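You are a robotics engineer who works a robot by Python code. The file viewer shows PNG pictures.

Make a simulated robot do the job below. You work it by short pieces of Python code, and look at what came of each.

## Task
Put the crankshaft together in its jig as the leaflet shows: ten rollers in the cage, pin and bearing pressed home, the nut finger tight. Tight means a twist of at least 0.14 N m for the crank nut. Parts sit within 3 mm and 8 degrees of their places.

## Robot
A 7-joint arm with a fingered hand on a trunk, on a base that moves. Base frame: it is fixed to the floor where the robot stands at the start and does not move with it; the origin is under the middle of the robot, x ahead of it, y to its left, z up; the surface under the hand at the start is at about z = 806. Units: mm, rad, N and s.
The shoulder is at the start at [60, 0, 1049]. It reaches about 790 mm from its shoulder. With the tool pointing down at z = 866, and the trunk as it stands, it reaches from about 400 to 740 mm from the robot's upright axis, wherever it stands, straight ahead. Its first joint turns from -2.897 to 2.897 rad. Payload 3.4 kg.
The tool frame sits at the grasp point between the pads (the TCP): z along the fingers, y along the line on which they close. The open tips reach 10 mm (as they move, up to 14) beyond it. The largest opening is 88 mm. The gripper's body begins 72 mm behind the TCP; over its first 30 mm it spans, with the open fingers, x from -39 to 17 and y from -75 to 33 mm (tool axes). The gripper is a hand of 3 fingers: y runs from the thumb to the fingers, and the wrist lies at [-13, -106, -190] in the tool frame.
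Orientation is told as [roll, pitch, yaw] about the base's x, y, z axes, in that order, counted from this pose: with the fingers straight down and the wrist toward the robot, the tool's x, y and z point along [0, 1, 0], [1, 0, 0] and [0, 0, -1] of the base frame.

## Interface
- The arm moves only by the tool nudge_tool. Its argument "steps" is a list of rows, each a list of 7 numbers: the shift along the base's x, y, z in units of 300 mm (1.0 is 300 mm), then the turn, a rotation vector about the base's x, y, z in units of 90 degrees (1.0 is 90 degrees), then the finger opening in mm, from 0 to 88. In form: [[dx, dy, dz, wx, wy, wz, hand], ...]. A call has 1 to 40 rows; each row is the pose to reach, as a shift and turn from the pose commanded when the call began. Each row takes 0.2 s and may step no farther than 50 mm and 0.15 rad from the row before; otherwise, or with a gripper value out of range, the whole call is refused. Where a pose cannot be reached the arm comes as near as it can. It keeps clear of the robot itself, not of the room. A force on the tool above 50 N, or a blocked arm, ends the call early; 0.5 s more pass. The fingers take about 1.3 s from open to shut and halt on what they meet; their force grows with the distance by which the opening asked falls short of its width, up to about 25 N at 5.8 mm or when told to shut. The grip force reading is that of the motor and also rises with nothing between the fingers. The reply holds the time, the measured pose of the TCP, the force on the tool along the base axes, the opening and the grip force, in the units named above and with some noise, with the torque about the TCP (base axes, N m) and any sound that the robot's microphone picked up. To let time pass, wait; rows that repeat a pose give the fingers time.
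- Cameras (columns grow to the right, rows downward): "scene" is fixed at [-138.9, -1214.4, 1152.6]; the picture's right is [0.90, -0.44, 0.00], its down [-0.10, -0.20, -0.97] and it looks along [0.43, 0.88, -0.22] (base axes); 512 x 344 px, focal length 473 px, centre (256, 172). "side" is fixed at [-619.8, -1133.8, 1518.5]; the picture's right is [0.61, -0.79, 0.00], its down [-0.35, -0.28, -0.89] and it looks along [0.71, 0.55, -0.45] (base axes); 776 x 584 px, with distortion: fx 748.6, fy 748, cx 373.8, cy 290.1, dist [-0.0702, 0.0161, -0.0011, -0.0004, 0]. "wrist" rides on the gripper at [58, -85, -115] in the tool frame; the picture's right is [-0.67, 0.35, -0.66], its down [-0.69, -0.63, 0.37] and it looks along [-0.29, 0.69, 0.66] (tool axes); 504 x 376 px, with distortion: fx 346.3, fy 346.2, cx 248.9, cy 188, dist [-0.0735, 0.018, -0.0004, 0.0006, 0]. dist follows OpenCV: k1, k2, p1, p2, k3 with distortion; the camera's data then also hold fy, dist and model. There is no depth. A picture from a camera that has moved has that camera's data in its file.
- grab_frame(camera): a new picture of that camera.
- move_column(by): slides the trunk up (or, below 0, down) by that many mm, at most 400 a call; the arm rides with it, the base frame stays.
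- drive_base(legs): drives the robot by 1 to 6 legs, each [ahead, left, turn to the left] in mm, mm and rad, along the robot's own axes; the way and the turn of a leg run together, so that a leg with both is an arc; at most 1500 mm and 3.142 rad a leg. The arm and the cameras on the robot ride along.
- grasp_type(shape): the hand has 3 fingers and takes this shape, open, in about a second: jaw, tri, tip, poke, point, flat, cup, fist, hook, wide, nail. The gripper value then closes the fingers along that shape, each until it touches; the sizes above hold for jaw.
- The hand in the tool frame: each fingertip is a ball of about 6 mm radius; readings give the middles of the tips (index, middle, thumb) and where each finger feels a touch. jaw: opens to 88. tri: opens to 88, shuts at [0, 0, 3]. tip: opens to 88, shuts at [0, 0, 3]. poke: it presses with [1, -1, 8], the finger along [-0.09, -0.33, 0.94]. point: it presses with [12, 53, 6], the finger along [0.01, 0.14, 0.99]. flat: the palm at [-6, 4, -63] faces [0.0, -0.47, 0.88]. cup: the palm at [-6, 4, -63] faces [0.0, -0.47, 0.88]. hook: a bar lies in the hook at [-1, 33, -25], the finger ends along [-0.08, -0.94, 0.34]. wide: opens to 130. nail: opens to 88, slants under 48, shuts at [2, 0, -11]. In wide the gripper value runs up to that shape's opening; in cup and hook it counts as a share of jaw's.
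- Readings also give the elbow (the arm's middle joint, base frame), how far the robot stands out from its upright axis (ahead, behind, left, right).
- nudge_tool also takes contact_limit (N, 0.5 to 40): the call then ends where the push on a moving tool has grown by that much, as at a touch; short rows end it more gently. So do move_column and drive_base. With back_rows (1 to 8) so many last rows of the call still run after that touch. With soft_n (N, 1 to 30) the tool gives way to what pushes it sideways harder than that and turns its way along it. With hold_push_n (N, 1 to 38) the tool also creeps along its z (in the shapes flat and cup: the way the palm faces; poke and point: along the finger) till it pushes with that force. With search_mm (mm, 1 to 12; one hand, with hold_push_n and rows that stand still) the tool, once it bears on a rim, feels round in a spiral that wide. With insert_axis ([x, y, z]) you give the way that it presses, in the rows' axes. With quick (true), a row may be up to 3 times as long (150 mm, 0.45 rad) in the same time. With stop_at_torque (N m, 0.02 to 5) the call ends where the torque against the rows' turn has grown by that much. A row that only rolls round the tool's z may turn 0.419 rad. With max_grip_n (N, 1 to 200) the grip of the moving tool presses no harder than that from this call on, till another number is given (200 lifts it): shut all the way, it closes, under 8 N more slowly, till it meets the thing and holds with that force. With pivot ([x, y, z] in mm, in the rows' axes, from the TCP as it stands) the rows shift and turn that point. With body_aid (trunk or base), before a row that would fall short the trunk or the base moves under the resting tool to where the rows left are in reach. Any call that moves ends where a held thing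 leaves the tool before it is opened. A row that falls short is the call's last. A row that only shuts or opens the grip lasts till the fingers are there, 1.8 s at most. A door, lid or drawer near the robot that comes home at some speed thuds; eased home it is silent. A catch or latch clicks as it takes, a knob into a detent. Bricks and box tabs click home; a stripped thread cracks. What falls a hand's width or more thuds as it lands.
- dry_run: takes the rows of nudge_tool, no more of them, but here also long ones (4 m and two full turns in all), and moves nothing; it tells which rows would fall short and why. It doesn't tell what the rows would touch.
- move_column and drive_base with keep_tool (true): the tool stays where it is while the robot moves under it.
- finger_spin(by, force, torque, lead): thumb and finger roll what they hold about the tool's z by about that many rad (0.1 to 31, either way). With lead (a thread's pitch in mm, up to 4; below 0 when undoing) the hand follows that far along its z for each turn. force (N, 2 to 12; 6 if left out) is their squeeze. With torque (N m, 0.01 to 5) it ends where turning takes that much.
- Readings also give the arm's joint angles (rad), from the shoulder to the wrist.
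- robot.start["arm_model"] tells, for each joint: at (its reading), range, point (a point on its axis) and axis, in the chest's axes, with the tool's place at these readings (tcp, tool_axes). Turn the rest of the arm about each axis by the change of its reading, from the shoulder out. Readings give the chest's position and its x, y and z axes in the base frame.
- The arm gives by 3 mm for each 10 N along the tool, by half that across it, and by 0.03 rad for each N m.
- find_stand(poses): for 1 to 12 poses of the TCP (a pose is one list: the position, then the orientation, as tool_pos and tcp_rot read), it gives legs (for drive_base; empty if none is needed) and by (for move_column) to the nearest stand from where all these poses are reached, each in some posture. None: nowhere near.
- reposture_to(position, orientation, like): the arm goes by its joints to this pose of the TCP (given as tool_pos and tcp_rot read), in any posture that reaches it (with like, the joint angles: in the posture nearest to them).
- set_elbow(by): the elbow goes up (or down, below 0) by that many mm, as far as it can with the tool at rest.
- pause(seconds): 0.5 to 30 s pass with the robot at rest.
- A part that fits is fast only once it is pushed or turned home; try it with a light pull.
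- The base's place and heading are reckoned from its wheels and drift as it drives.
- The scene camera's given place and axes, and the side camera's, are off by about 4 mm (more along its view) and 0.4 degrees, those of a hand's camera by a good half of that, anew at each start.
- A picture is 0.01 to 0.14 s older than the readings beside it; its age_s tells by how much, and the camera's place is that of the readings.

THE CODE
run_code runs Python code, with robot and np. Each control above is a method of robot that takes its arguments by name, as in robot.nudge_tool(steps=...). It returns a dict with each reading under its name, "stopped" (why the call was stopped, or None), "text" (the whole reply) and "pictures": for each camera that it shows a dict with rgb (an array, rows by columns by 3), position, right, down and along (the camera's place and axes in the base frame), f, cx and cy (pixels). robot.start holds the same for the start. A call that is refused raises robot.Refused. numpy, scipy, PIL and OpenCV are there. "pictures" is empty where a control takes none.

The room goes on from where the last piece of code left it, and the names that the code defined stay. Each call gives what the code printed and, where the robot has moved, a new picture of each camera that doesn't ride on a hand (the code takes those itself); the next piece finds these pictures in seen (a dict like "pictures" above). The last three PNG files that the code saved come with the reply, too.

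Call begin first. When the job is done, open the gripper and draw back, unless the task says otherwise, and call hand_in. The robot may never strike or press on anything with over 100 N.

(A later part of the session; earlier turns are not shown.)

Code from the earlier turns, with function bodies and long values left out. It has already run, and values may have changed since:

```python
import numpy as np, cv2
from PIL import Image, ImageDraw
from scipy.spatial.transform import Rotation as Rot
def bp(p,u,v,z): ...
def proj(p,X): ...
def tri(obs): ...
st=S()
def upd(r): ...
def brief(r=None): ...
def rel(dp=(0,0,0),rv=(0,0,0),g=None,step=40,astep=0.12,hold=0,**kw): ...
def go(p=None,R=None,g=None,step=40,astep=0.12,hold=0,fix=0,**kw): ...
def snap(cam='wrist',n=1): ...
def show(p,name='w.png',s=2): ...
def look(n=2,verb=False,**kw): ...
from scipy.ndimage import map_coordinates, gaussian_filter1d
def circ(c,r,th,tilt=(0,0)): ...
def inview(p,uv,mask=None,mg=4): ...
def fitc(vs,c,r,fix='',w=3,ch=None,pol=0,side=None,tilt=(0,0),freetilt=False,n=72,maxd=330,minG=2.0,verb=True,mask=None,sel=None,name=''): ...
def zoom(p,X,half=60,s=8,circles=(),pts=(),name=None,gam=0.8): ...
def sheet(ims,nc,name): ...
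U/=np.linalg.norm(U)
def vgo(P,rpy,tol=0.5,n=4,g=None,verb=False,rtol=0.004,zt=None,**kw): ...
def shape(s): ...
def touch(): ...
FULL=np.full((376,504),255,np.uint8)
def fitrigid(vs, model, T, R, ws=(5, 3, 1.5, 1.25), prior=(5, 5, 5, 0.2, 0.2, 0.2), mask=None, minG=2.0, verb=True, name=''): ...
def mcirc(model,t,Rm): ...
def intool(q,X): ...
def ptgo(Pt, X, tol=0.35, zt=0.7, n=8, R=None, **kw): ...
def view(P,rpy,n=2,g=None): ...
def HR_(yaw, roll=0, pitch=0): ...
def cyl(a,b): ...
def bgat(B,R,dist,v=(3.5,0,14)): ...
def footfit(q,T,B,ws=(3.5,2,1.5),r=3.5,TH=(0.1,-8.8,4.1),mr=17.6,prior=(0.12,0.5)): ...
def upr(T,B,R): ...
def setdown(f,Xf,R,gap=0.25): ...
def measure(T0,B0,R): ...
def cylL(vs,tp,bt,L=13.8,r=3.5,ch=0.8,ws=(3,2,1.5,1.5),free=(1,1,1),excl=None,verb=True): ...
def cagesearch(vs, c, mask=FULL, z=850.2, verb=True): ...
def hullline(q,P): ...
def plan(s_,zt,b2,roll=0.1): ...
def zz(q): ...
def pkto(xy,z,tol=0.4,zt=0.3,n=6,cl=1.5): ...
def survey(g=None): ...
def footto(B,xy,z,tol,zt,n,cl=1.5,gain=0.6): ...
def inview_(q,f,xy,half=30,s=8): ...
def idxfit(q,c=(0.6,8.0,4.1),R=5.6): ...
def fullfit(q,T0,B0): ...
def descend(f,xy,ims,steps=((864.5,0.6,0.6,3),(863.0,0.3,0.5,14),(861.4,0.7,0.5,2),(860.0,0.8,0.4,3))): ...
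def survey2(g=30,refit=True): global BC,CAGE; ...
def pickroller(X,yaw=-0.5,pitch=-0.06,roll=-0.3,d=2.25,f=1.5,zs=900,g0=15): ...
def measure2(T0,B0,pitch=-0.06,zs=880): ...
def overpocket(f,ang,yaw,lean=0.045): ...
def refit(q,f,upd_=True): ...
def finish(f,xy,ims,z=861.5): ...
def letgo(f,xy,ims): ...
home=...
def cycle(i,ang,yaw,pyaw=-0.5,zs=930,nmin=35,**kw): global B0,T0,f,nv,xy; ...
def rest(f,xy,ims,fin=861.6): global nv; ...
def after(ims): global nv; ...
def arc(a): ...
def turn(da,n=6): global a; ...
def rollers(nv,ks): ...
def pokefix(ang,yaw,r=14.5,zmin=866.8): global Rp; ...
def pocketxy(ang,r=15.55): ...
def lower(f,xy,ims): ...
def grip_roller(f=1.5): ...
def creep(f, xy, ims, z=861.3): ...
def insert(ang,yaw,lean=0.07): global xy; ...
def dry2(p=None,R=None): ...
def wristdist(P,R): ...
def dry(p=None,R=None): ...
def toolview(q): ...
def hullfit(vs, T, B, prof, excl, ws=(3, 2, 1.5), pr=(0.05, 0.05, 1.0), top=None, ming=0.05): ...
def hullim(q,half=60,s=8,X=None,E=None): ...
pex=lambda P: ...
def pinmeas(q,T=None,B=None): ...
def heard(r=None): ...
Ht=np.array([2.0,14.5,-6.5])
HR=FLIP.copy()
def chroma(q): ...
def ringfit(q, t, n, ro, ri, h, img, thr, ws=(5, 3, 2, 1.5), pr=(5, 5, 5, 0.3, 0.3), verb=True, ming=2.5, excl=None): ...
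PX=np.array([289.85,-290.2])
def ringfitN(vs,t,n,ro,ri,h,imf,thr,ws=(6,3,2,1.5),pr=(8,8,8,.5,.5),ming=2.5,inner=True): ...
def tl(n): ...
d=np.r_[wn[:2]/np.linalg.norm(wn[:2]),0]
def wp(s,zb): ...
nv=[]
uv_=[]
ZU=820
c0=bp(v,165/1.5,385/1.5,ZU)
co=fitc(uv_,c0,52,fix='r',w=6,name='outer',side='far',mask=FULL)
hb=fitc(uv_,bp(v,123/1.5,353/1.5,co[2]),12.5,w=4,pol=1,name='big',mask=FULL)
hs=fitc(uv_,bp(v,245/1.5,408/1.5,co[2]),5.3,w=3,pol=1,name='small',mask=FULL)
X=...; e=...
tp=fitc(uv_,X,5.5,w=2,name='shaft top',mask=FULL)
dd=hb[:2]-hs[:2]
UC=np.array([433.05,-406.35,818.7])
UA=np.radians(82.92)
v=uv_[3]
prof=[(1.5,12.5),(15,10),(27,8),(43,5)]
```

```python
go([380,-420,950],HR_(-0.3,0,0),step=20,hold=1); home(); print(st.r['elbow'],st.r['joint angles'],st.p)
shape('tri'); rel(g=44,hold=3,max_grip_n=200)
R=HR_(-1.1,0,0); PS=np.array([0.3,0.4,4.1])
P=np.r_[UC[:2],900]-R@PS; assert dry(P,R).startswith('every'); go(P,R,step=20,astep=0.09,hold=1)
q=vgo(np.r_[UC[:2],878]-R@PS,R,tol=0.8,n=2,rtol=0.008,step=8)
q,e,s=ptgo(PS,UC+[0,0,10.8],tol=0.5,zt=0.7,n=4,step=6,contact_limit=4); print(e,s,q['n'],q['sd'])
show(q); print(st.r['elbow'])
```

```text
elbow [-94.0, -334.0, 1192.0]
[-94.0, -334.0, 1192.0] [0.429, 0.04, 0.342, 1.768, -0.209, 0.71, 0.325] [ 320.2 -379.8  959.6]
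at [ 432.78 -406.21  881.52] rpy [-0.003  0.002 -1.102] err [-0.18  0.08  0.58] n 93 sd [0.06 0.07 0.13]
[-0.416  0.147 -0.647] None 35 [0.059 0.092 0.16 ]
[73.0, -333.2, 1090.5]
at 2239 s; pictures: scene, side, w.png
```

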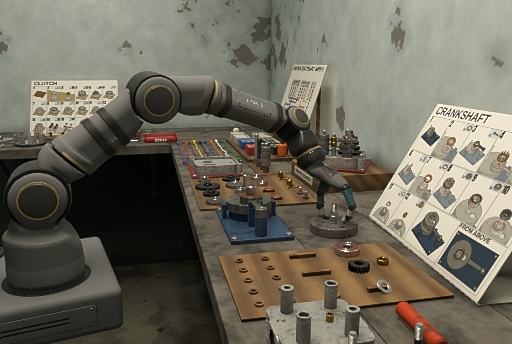

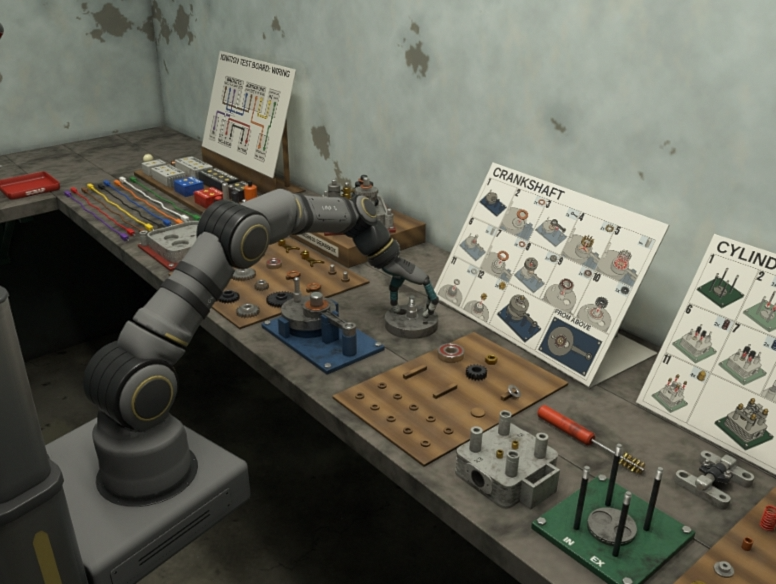

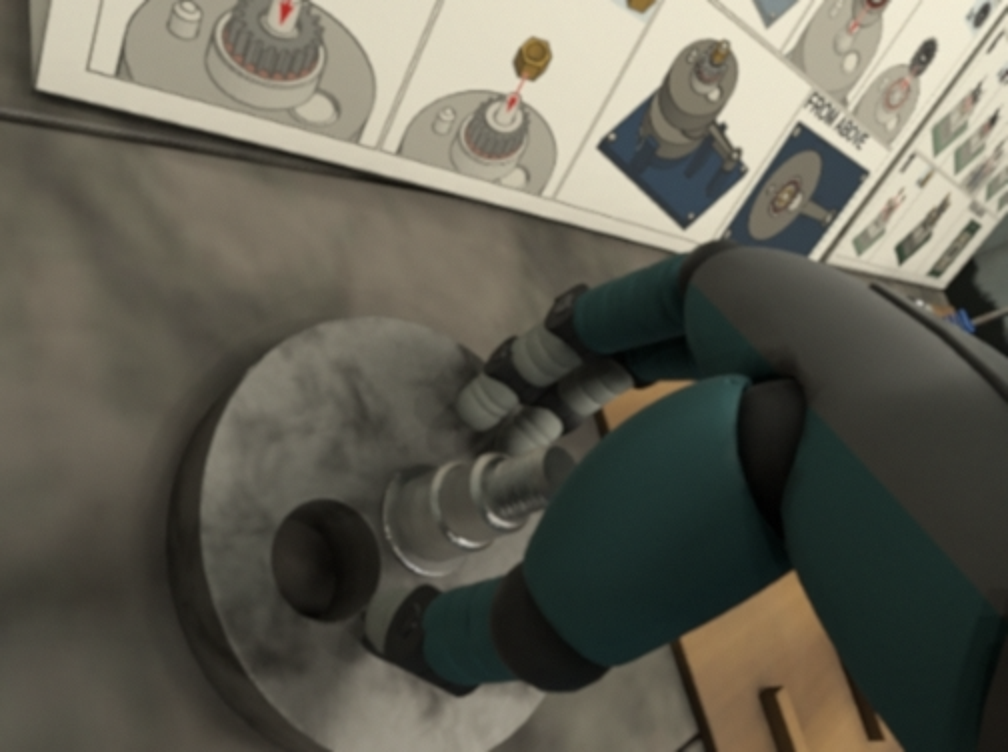

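```python
WEB=[((0,0,0),52,0,None,None),((27,0,0),12.3,1,None,None),((-35.9,0,0),5.35,1,None,None)]
def Rz(a): return Rot.from_rotvec([0,0,a]).as_matrix()
def webfit(q,**kw):
    global Ht,HR
    t,Rr=fitrigid([q],WEB,q['P']+q['R']@Ht,q['R']@HR,mask=MASK2,**kw); Ht,HR=q['R'].T@(t-q['P']),q['R'].T@Rr; return t,Rr
MASK2=np.full((376,504),255,np.uint8); cv2.fillPoly(MASK2,[np.array([(188,262),(188,300),(230,330),(280,376),(504,376),(504,150),(345,112),(262,148),(225,185),(208,215),(205,240)])],0)
q=look(n=2); Ht=intool(q,UC); HR=q['R'].T@Rz(UA); webfit(q); print(Ht)
rel(g=24,hold=2); r=rel(g=0,hold=3); brief(); touch(); q=look(n=2); webfit(q); print(Ht)
for i in range(3):
    r=rel((0,0,4),step=1.5,hold=2); q=look(n=1); t,Rr=webfit(q); print(Ht.round(2),r.get('mean force'),r['finger_gap'],r['grip_force'])
r=upd(robot.pause(seconds=3)); q=look(n=2); t,Rr=webfit(q); print(Ht.round(2),r.get('mean force'),r['ft_force']); touch()
zoom(q,t,130,3.5,circles=mcirc(WEB,t,Rr),name='z.png')
```

```text
T [ 433.11 -406.85  818.15] rot [0.002 0.002 1.44 ] n 141 med 0.15
[-0.041  0.566 15.99 ]
t 2242.5 pos [432.3, -404.6, 834.7] rot [-0.004, 0.0, -1.101] F [-0.52, 1.13, -0.06] T [-0.03, -0.01, -0.01] gap 11.7 gf 25.1 stop: None
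    touch: [[6.6, 8.7, 2.8], [-6.7, 9.8, 5.1], [-0.7, -7.0, 1.4]] | joints allow a turn about the tool's z of: [0.524, -2.094]
    ['touch: [[6.6, 8.7, 2.8], [-6.7, 9.8, 5.1], [-0.7, -7.0, 1.4]]'] [[8.3, 12.3, 3.5], [-10.2, 12.7, 4.3], [-0.1, -11.3, 1.4]]
 T [ 433.14 -406.9   818.05] rot [0.    0.002 1.441] n 142 med 0.15
[-0.448  2.387 15.939]
 T [ 433.75 -407.98  817.75] rot [0.    0.003 1.435] n 145 med 0.15
[-0.69  2.99 16.52] [-1.04, 2.21, -4.83] 10.9 24.6
 T [ 434.93 -407.37  818.54] rot [ 0.011 -0.006  1.468] n 153 med 0.13
[ 0.79  1.98 17.75] [0.01, 0.09, -11.05] 10.8 24.8
 T [ 435.42 -405.43  820.91] rot [ 0.025 -0.023  1.403] n 104 med 0.1
[ 0.81  0.97 18.48] [-0.18, 0.08, -13.2] 10.8 25.3
 T [ 437.73 -404.27  820.17] rot [ 0.028 -0.04   1.41 ] n 101 med 0.09
[ 3.64  0.95 19.4 ] [-0.11, 0.08, -12.63] [1.1, 0.3, -12.3]
    ['touch: [[6.5, 10.3, 3.3], [-3.3, 7.0, 5.8], [1.5, -7.4, 2.3]]'] [[6.2, 14.1, 2.6], [-8.6, 9.5, 2.5], [0.4, -10.9, 1.8]]
at 2249 s; pictures: scene, side, z.png
```

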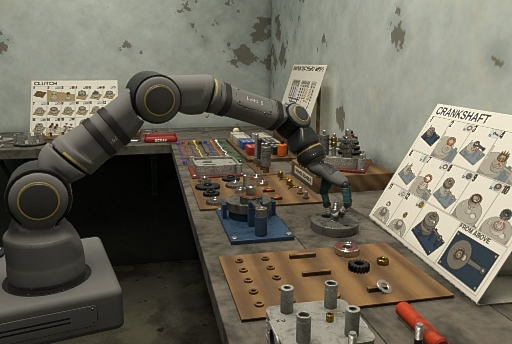

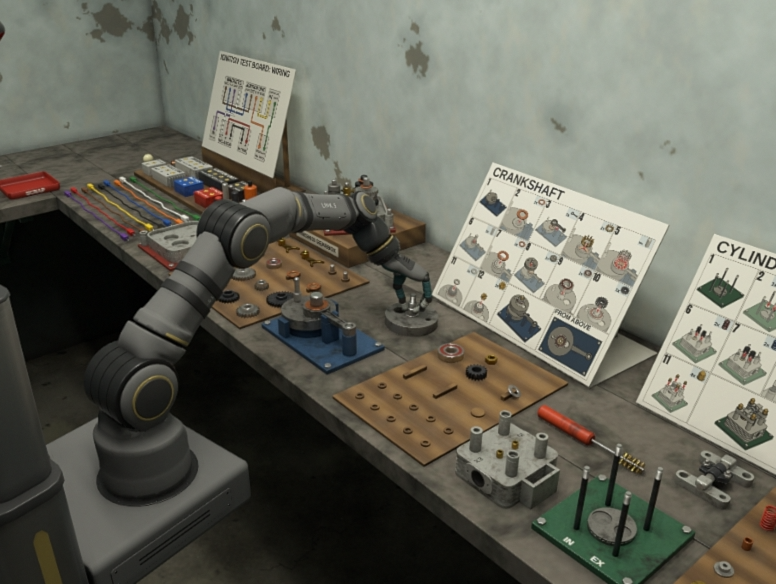

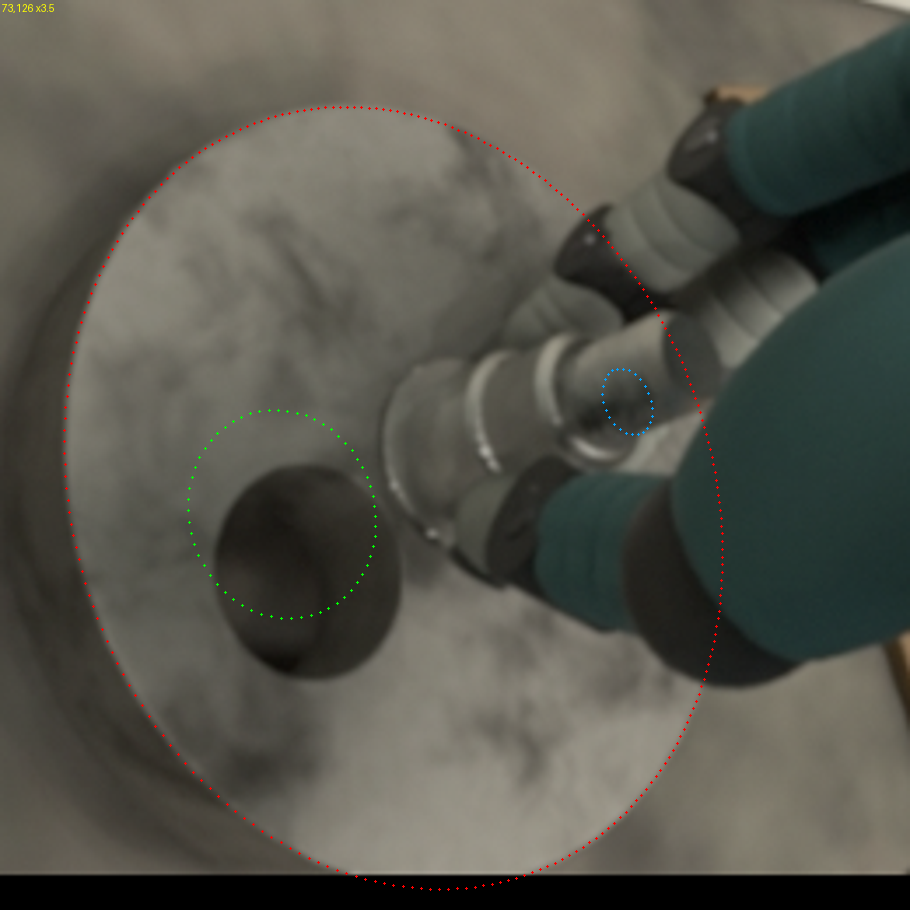

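```python
r=rel((0,0,-9),step=1.5,hold=1); brief(); touch()
if r['ft_force'][2]<-3: r=rel((0,0,-2),step=1,hold=1); brief()
r=rel(g=44,hold=3); brief()
q=look(n=2)
def websearch(vs,c,angs):
    best=None
    for a in angs:
        sc=0
        for q in vs:
            for L,r in ((27,12.3),(-35.9,5.35)):
                cc=np.array(c)+L*np.array([np.cos(a),np.sin(a),0]); th=np.arange(0,6.28,0.2)
                ui,uo=proj(q,circ(cc,r-1.5,th)),proj(q,circ(cc,r+1.5,th)); ok=inview(q,ui,MASK2)&inview(q,uo,MASK2); g=q['rgb'].mean(2)
                sc+=(map_coordinates(g,[uo[ok,1],uo[ok,0]],order=1)-map_coordinates(g,[ui[ok,1],ui[ok,0]],order=1)).sum()
        if best is None or sc>best[0]: best=(sc,a)
    return best[1]
c=fitc([q],np.r_[436,-405,UC[2]],52,fix='zr',w=7,mask=MASK2,side='near')[:3]
a=websearch([q],c,np.arange(0,6.28,0.03)); t,Rr=fitrigid([q],WEB,c,Rz(a),mask=MASK2,prior=(5,5,.3,.005,.005,.2))
zoom(q,t,130,3.5,circles=mcirc(WEB,t,Rr),name='z.png')
```

```text
t 2251.4 pos [431.5, -407.8, 837.8] rot [-0.004, 0.002, -1.104] F [-1.6, -4.0, -0.3] T [-0.01, 0.03, -0.05] gap 0.1 gf 25.1 stop: stopped in row 7: the held thing left the tool; the commanded pose is now the measured one
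    joints allow a turn about the tool's z of: [0.524, -2.094] | stopped in row 7: the held thing left the tool; the commanded pose is now the measured one
    [] [[6.7, 8.9, 1.9], [-6.5, 1.6, 1.6], [2.1, 5.3, -0.6]]
t 2253.6 pos [431.6, -407.3, 837.4] rot [-0.004, 0.002, -1.102] F [-0.44, -0.84, -0.15] T [-0.04, -0.01, -0.03] gap 43.6 gf 0.0 stop: None
    joints allow a turn about the tool's z of: [0.524, -2.094]
no edges 
 T [ 434.65 -406.25  817.95] rot [-0.004  0.022 -0.242] n 42 med 0.61
at 2254 s; pictures: scene, side, z.png
```

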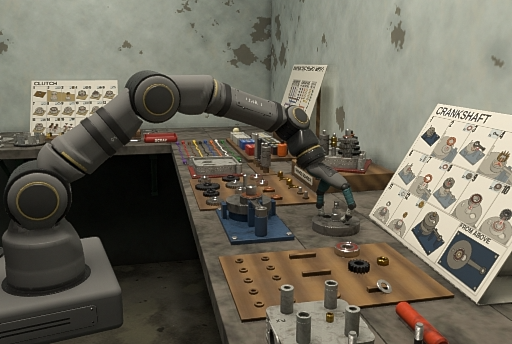

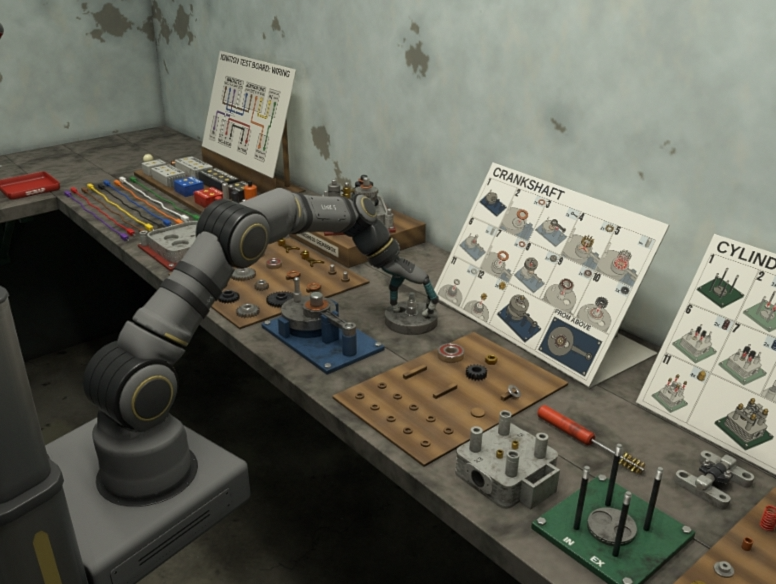

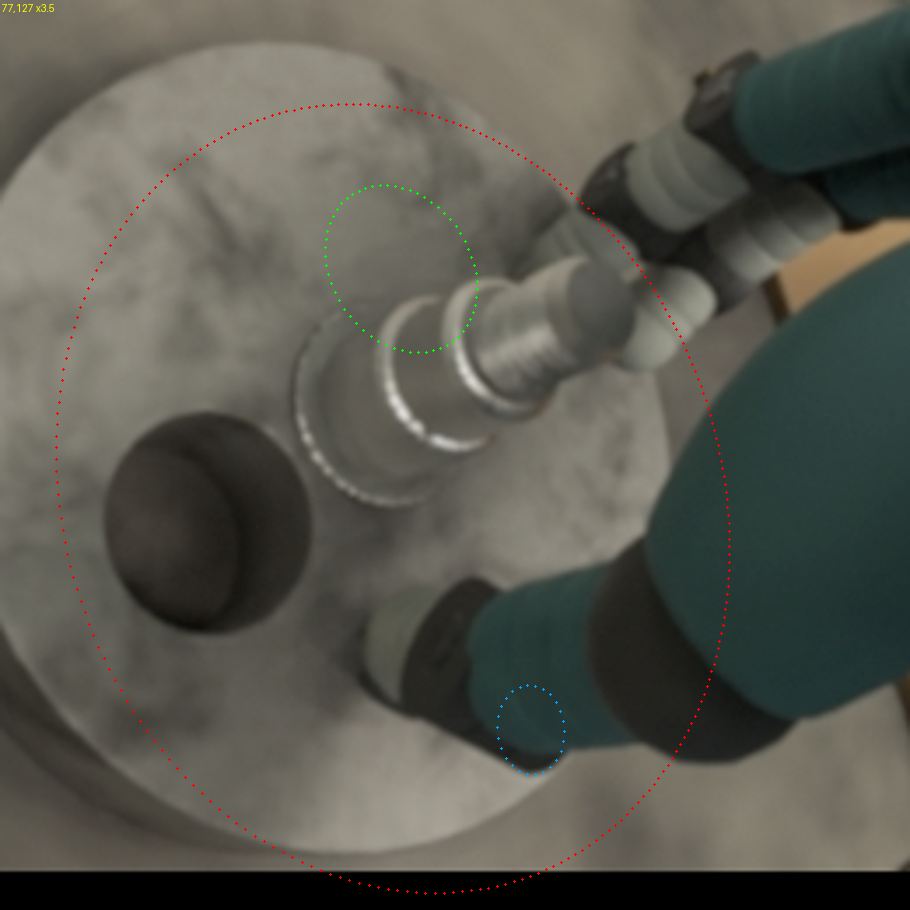

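```python
rel(g=60,hold=2); rel((0,0,75),step=12,hold=1)
def websurvey(c0,zc=818.7,poses=None):
    vs=[]
    for dP,R in poses or (([-20,-30,110],HR_(-0.9,0,0)),([-25,-15,110],HR_(-0.4,0,0))):
        q=view(np.r_[c0[:2],zc]+dP,R,n=2)
        if q: q['mask']=FULL; vs.append(q); print(q['n'],q['sd'].round(2))
    best=None
    th=np.arange(0,6.28,0.06); G=[cv2.GaussianBlur(q['rgb'].mean(2).astype(np.float32),(0,0),1) for q in vs]
    for dx in np.arange(-16,16.1,1.5):
        for dy in np.arange(-16,16.1,1.5):
            c=np.r_[c0[0]+dx,c0[1]+dy,zc]; sc=0
            for q,g in zip(vs,G):
                ui,uo=proj(q,circ(c,50.5,th)),proj(q,circ(c,53.5,th)); ok=inview(q,ui,MASK2)&inview(q,uo,MASK2)
                sc+=(map_coordinates(g,[ui[ok,1],ui[ok,0]],order=1)-map_coordinates(g,[uo[ok,1],uo[ok,0]],order=1)).sum()
            if best is None or sc>best[0]: best=(sc,c)
    c=best[1]; a=websearch(vs,c,np.arange(0,6.28,0.03)); t,Rr=fitrigid(vs,WEB,c,Rz(a),mask=MASK2,ws=(3,2,1.5,1.25))
    sheet([zoom(q,t,110,3,circles=mcirc(WEB,t,Rr)) for q in vs],2,'z.png'); return t,Rr,vs
UC,UR,uv_=websurvey([445,-400]); UA=np.arctan2(UR[1,0],UR[0,0]); print(np.degrees(UA))
```

```text
141 [0.1  0.07 0.14]
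91 [0.09 0.12 0.18]
 T [ 444.75 -397.99  817.92] rot [-0.001 -0.006  1.688] n 476 med 0.15
96.7268446504199
at 2260 s; pictures: scene, side, z.png
```

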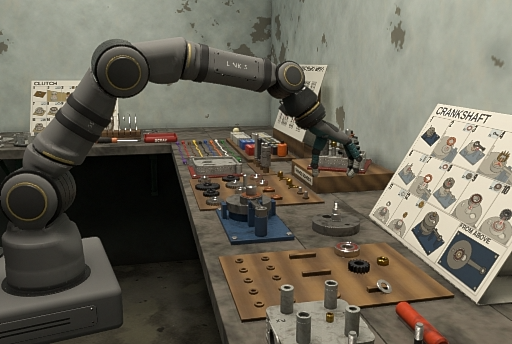

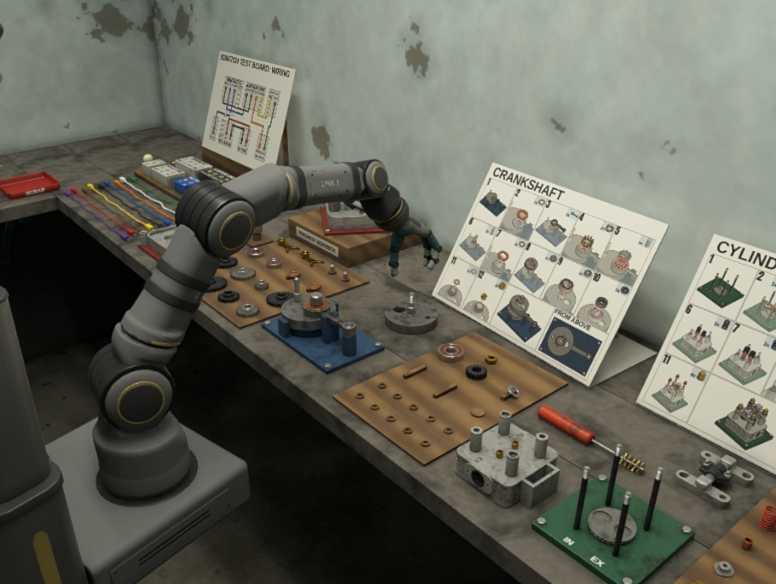

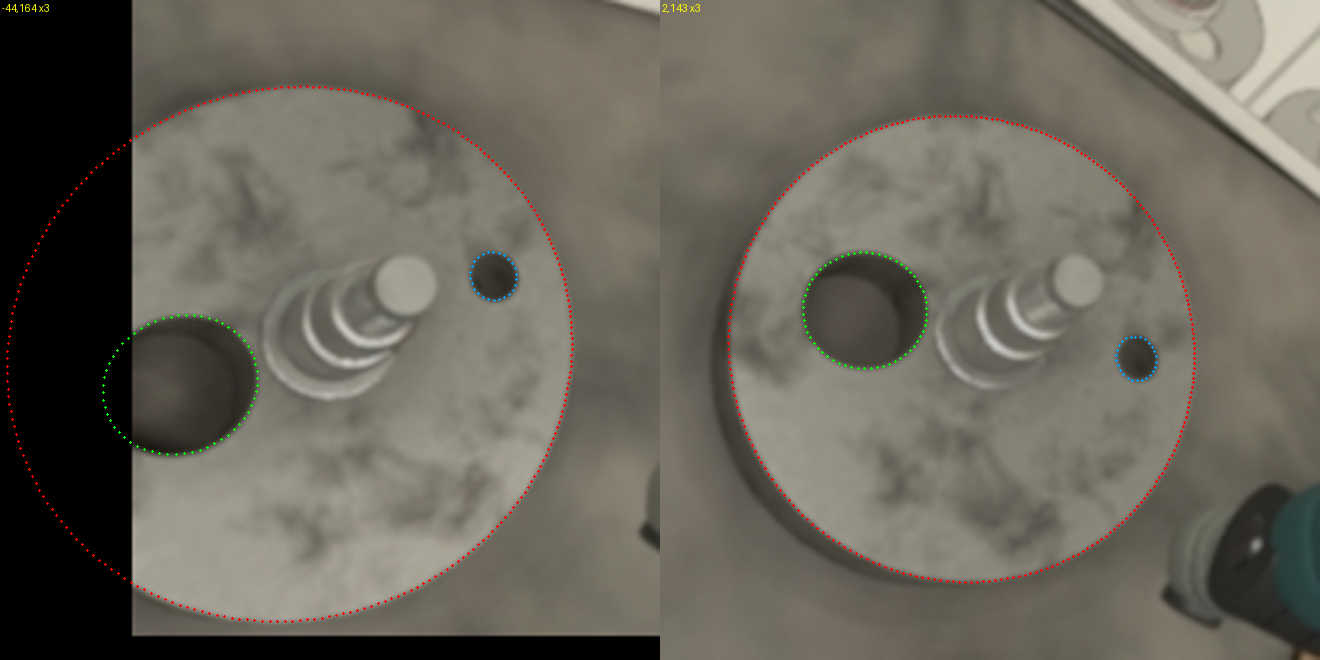

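```python
upd(robot.grasp_type(shape='wide')); st.grip=130; touch()
ims=[]
for g in (130,120,110,100,90):
    rel(g=g,hold=3); T=[]
    for i in range(4): rel(hold=0); T.append(st.r['fingertips'])
    print(g,st.r['finger_gap'],np.mean(T,0).round(1).tolist())
    if g in (120,100):
        q=look(n=1); ims.append(Image.fromarray(q['rgb']).resize((756,564),Image.BICUBIC)); s_=snap('side',2); ims.append(zoom(s_,q['P'],63,6).crop((0,96,756,660)))
sheet(ims,2,'z.png'); rel(g=124,hold=3)
```

```text
[] [[5.0, 69.7, -11.0], [-9.6, 67.9, -8.9], [-1.1, -70.2, -11.6]]
130 129.7 [[5.3, 70.0, -11.7], [-9.5, 71.6, -10.9], [-0.2, -70.5, -13.2]]
120 119.7 [[4.5, 65.0, -8.3], [-8.6, 65.5, -6.7], [-0.7, -65.5, -8.1]]
110 109.5 [[5.0, 60.7, -4.1], [-9.3, 60.6, -3.0], [0.7, -61.3, -4.1]]
100 98.8 [[5.1, 55.0, -1.8], [-9.1, 55.9, 0.1], [0.6, -55.8, -2.4]]
90 87.6 [[3.9, 47.3, 3.0], [-9.2, 50.5, 3.3], [0.5, -51.3, 1.3]]
at 2275 s; pictures: scene, side, z.png
```

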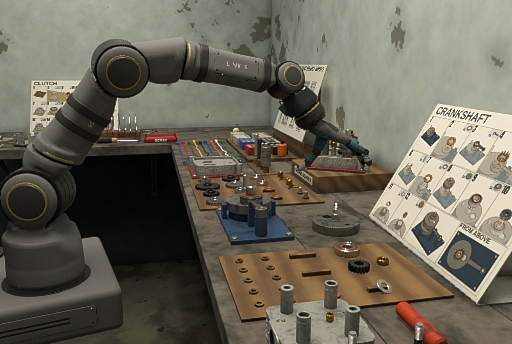

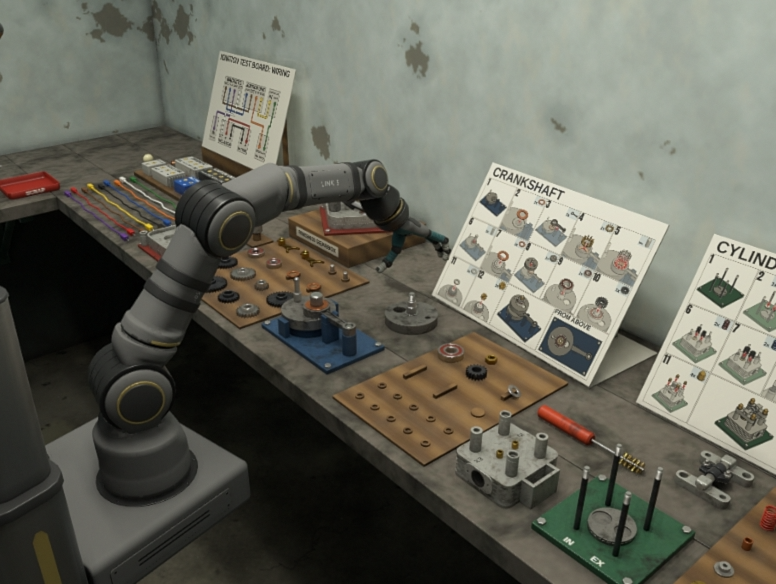

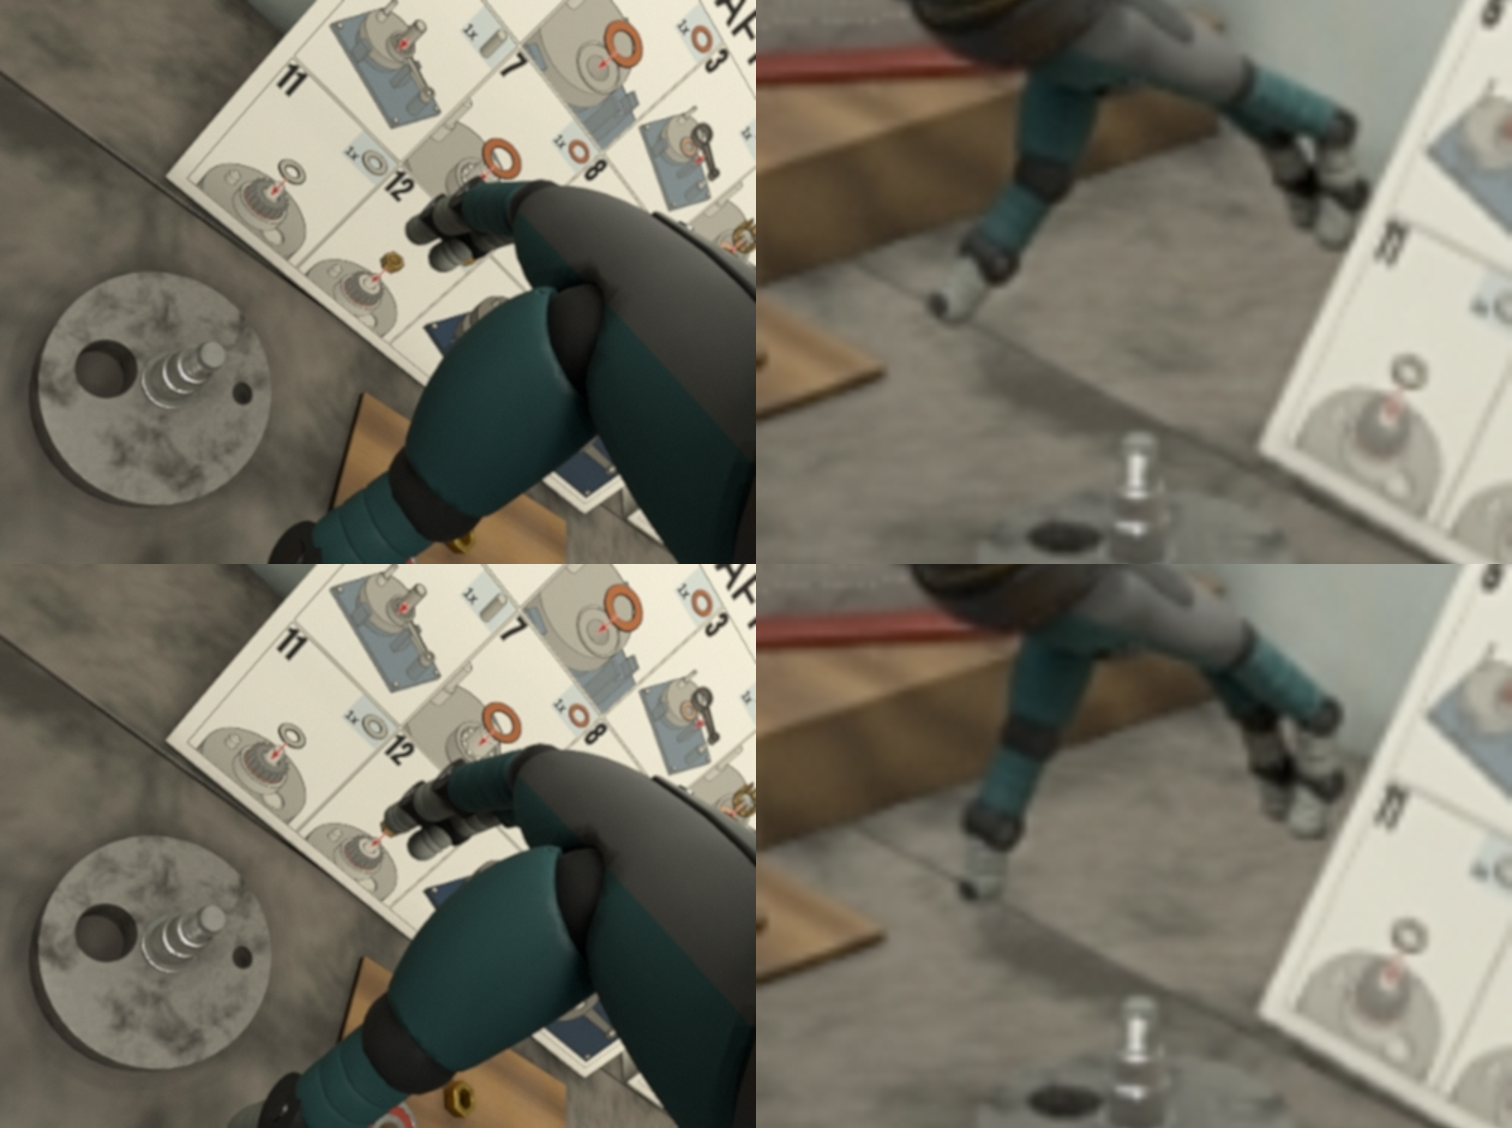

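```python
R=HR_(-1.1,0,0); PW=np.array([-0.6,0.0,-10.5])   # web top centre in the tool frame
P=UC+[0,0,70]-R@PW; assert dry(P,R).startswith('every'); go(P,R,g=122,step=20,astep=0.09,hold=1)
q=vgo(UC+[0,0,30]-R@PW,R,tol=0.8,n=2,rtol=0.008,step=8,contact_limit=4)
q,e,s=ptgo(PW,UC,tol=0.5,zt=0.7,n=4,step=5,contact_limit=4); print(e,s,q['n'],q['sd'])
MASK3=np.full((376,504),255,np.uint8); cv2.fillPoly(MASK3,[np.array([(120,376),(150,335),(205,285),(235,230),(250,165),(255,135),(300,112),(350,108),(504,150),(504,376)])],0)
MASK2=MASK3
Ht=intool(q,UC); HR=q['R'].T@Rz(UA); t,Rr=webfit(q); print(Ht)
zoom(q,q['P'],185,2.6,circles=mcirc(WEB,t,Rr),name='z.png'); print(st.r['elbow']); touch()
```

```text
at [ 444.7  -398.37  837.91] rpy [ 0.001 -0.    -1.104] err [ 0.59  0.65 -0.49] n 34 sd [0.12 0.14 0.19]
[-0.237 -0.593  0.213] None 22 [0.149 0.185 0.206]
 T [ 445.13 -398.75  817.54] rot [-0.004  0.004  1.68 ] n 95 med 0.13
[ -1.08    1.279 -10.331]
[80.8, -324.3, 1073.3]
    [] [[4.7, 66.7, -8.9], [-9.4, 67.2, -8.4], [-0.8, -67.1, -9.2]]
at 2284 s; pictures: scene, side, z.png
```

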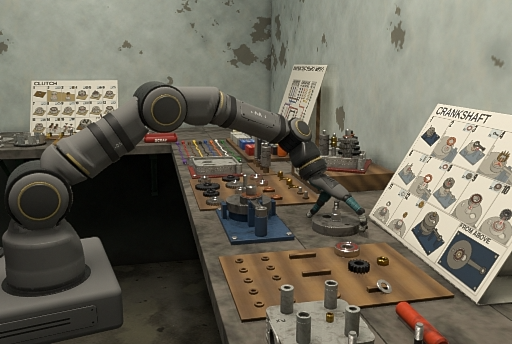

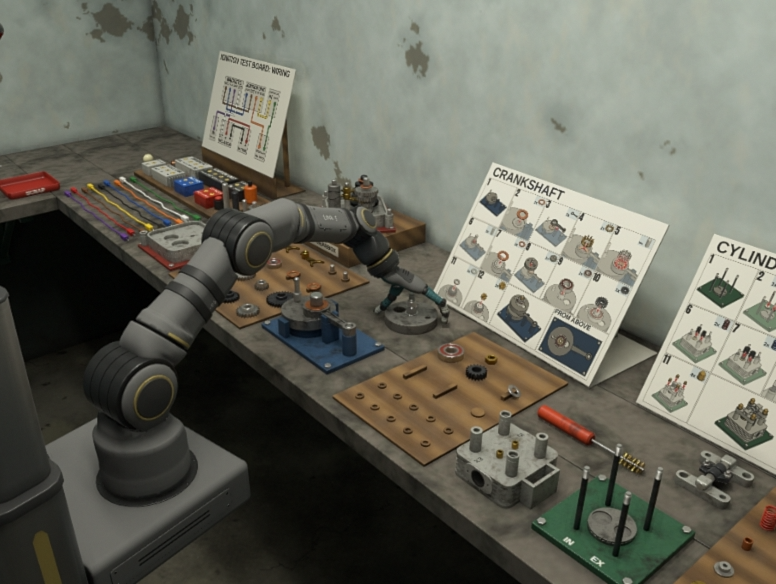

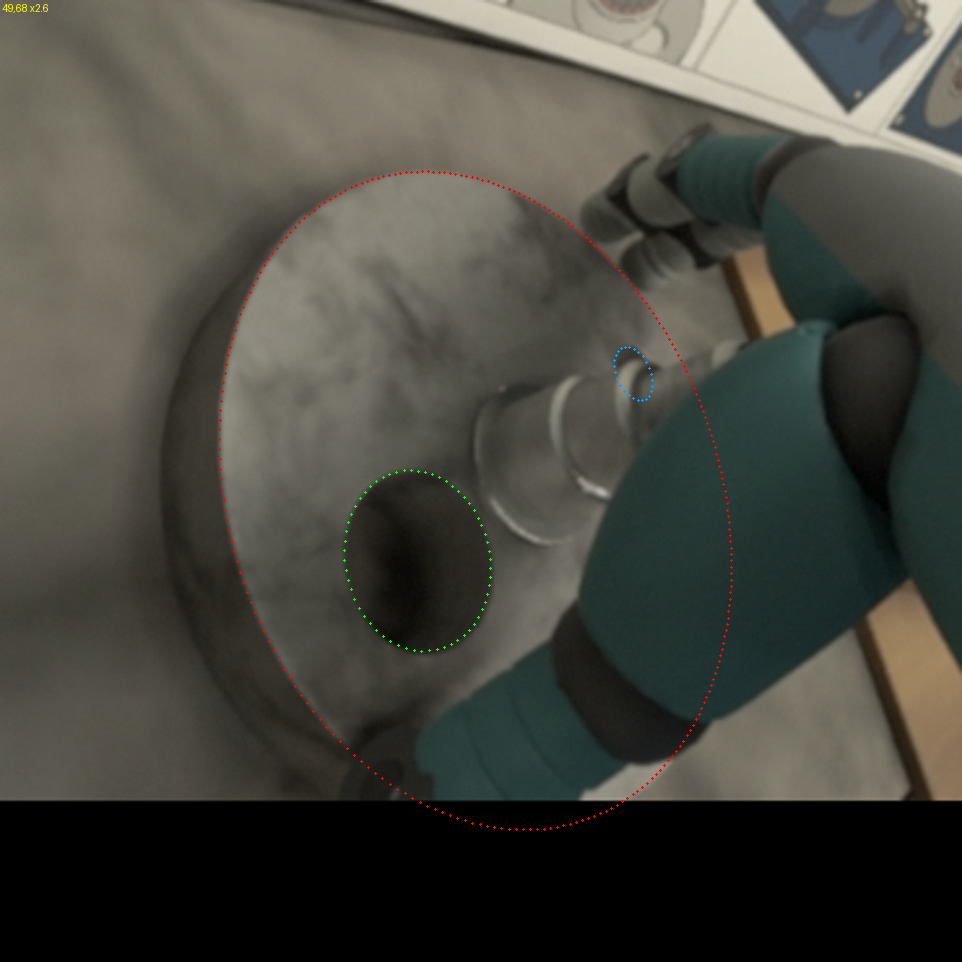

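```python
def hrep(): print('   in hand',Ht.round(2),'rot',(Rot.from_matrix(HR).as_matrix()[:2,2]).round(3),'ang',np.degrees(np.arctan2(HR[1,0],HR[0,0])).round(2),st.r.get('mean force',st.r['ft_force']),st.r['ft_torque'],st.r['finger_gap'],st.r['grip_force'])
rel(g=110,hold=2); touch(); r=rel(g=90,hold=4); brief(); touch(); q=look(n=2); webfit(q); hrep()
for i in range(3):
    r=rel((0,0,4),step=1.5,hold=2); q=look(n=1); t,Rr=webfit(q); hrep()
for i in range(2):
    r=upd(robot.pause(seconds=2)); q=look(n=2); t,Rr=webfit(q); hrep()
touch()
zoom(q,q['P'],185,2.6,circles=mcirc(WEB,t,Rr),name='z.png')
```

```text
[] [[4.9, 61.6, -5.3], [-8.7, 61.3, -3.1], [0.6, -61.3, -5.1]]
t 2286.6 pos [444.9, -398.9, 810.2] rot [0.005, -0.012, -1.105] F [1.35, -1.79, 3.75] T [-0.21, -0.18, -0.05] gap 99.9 gf 5.1 stop: None
    touch: [[6.4, 50.6, -9.0], [-7.4, 49.9, -0.1], [0.0, -52.6, -9.7]] | joints allow a turn about the tool's z of: [0.349, -2.094]
    ['touch: [[6.4, 50.6, -9.0], [-7.4, 49.9, -0.1], [0.0, -52.6, -9.7]]'] [[5.2, 58.8, -3.1], [-9.1, 55.9, -0.3], [0.2, -59.5, -3.1]]
 T [ 445.04 -398.88  817.78] rot [-0.023  0.02   1.688] n 72 med 0.13
   in hand [-0.97 -0.4  -7.27] rot [-0.009 -0.015] ang -69.97 [1.35, -1.79, 3.75] [-0.21, -0.18, -0.05] 99.9 5.1
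 T [ 444.73 -398.48  817.9 ] rot [-0.005  0.002  1.68 ] n 101 med 0.11
   in hand [-0.69 -0.79 -5.72] rot [-0.002  0.002] ang -69.46 [2.07, -1.9, 0.49] [-0.17, -0.05, -0.02] 99.9 4.6
 T [ 444.97 -398.74  817.44] rot [-0.004  0.004  1.68 ] n 104 med 0.16
   in hand [-0.96 -0.04 -2.8 ] rot [-0.001  0.001] ang -69.43 [2.6, -2.7, -0.43] [-0.1, -0.1, 0.05] 98.1 14.6
 T [ 445.13 -399.    817.26] rot [-0.008  0.004  1.681] n 106 med 0.12
   in hand [-1.15  1.05 -1.41] rot [-0.004 -0.008] ang -69.59 [-0.26, -1.58, -8.86] [0.14, 0.01, -0.02] 98.6 25.8
 T [ 444.98 -398.66  817.5 ] rot [-0.006  0.004  1.681] n 107 med 0.11
   in hand [-1.04  0.86 -1.09] rot [-0.001 -0.008] ang -69.53 [-0.46, -1.03, -9.63] [0.12, 0.04, 0.0] 97.7 25.0
 T [ 445.01 -398.04  817.33] rot [-0.006  0.003  1.684] n 107 med 0.12
   in hand [-1.01  0.2  -0.88] rot [-0.002 -0.007] ang -69.71 [0.36, -1.22, -9.01] [0.08, 0.03, -0.01] 97.8 25.3
    ['touch: [[5.1, 50.2, -3.0], [-9.3, 50.5, 0.9], [-0.5, -52.0, -3.0]]'] [[4.0, 54.8, -1.0], [-8.8, 55.0, 0.4], [0.0, -57.0, -0.9]]
at 2295 s; pictures: scene, side, z.png
```

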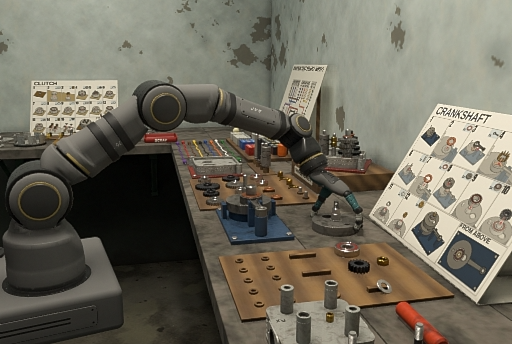

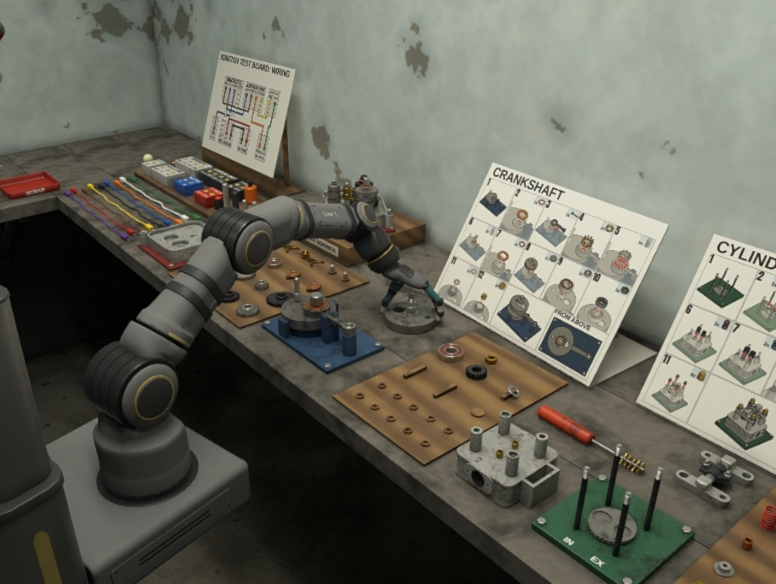

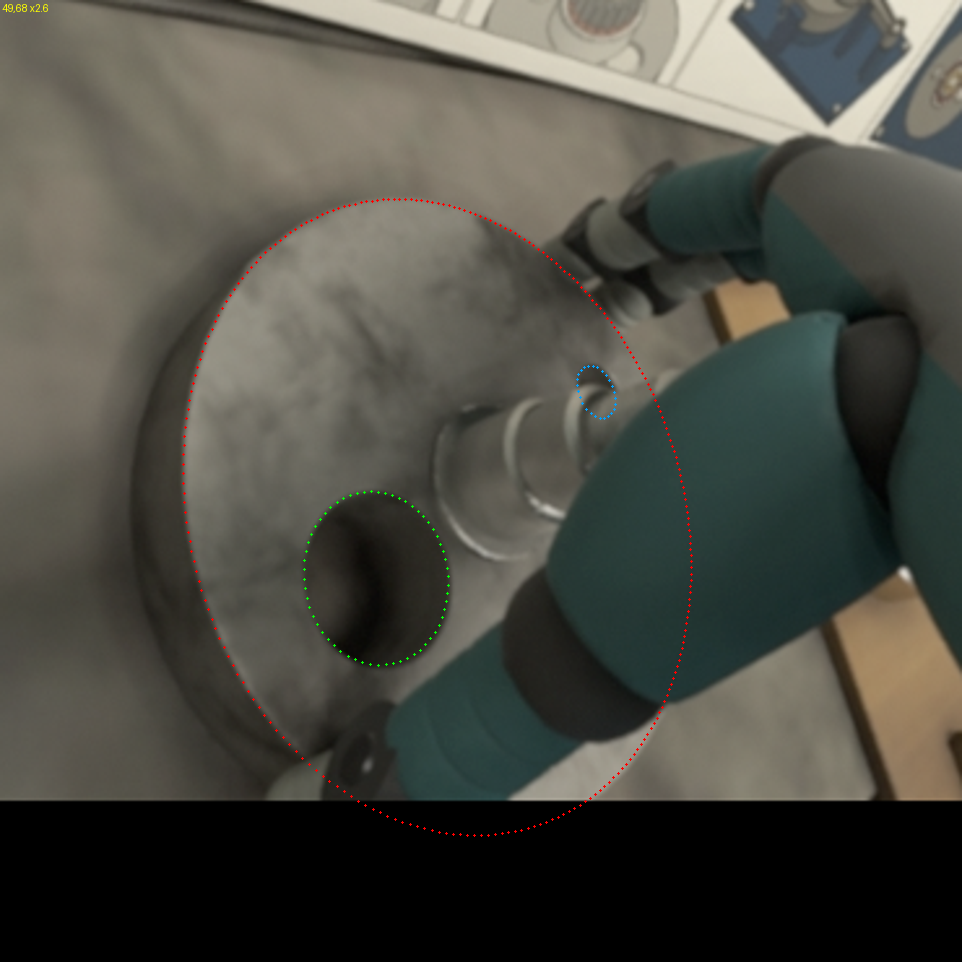

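```python
rel((0,0,-1.2),step=1,hold=1)
for k in range(3):
    r=rel((-7,-4,0),(0,0,0.42),astep=0.04,hold=2); q=look(n=1); t,Rr=webfit(q); hrep(); print(q['n'],r['stopped'])
    if r['stopped']: break
touch(); zoom(q,q['P'],185,2.6,circles=mcirc(WEB,t,Rr),name='z.png')
```

```text
T [ 438.19 -401.61  817.33] rot [-0.009  0.003  2.088] n 110 med 0.14
   in hand [-0.33 -0.04 -0.35] rot [-0.005 -0.011] ang -69.06 [1.47, 1.72, -4.03] [0.04, 0.11, -0.11] 97.5 25.9
41 None
 T [ 431.73 -405.89  817.31] rot [-0.008  0.014  2.509] n 105 med 0.13
   in hand [-0.75  0.45  0.14] rot [ 0.001 -0.018] ang -69.35 [1.25, 1.58, -4.4] [0.1, 0.21, -0.13] 97.0 24.6
43 None
 T [ 426.15 -409.44  817.35] rot [-0.002  0.016  2.92 ] n 110 med 0.13
   in hand [-0.52  0.44  0.31] rot [ 0.008 -0.016] ang -68.7 [0.5, 2.23, -2.18] [-0.02, 0.3, -0.16] 97.0 24.9
23 None
    ['touch: [[4.3, 52.4, -1.8], [-8.9, 51.0, 1.1], [0.3, -51.9, -1.8]]'] [[5.2, 54.8, -0.8], [-8.5, 54.1, 0.8], [-0.5, -55.1, -1.3]]
at 2304 s; pictures: scene, side, z.png
```

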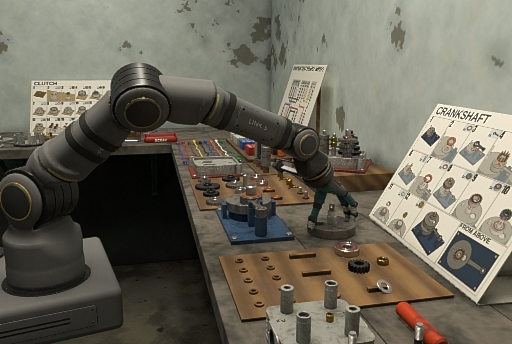

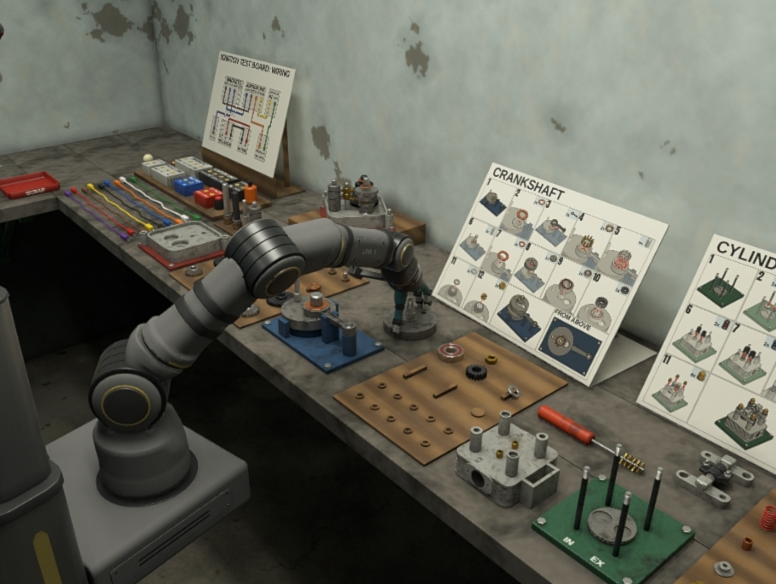

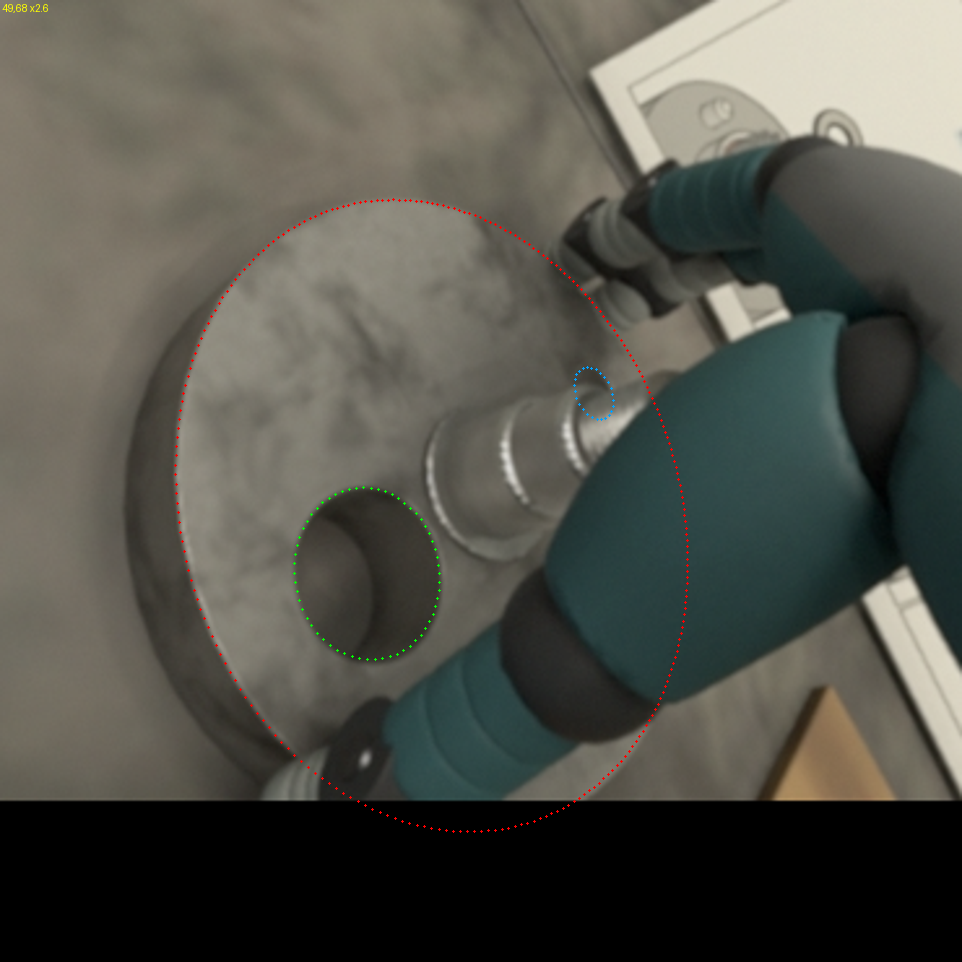

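```python
rel((0,0,-1),step=1); r=rel(g=112,hold=3); rel((0,0,8),g=122,step=4,hold=1); rel((0,0,100),step=15,hold=1)
shape('jaw'); rel(g=68,hold=3)
UC,UR,uv_=websurvey([426,-409],poses=(([-20,-20,110],HR_(-0.6,0,0)),([-20,-5,110],HR_(-0.2,0,0)))); UA=np.arctan2(UR[1,0],UR[0,0]); print(np.degrees(UA))
go([330,-320,960],HR_(0.4,0,0),step=25,astep=0.09,hold=1)
YF=np.arctan2(-U[1],-U[0]); print(YF)
P0=np.array([299.9,-245.8,0])
print(dry(P0+[0,0,950],HR_(YF,0,0))[:200])
```

```text
155 [0.11 0.1  0.17]
87 [0.08 0.12 0.17]
 T [ 425.03 -409.24  817.85] rot [-0.004  0.004  2.925] n 514 med 0.13
167.56794730496364
1.345300629417026
every row is in reach
fingertips at the last pose, as now bent (base frame): [[303.0, -208.0, 944.0], [317.0, -210.0, 945.0], [290.0, -287.0, 945.0]]
at 2317 s; pictures: scene, side, z.png
```

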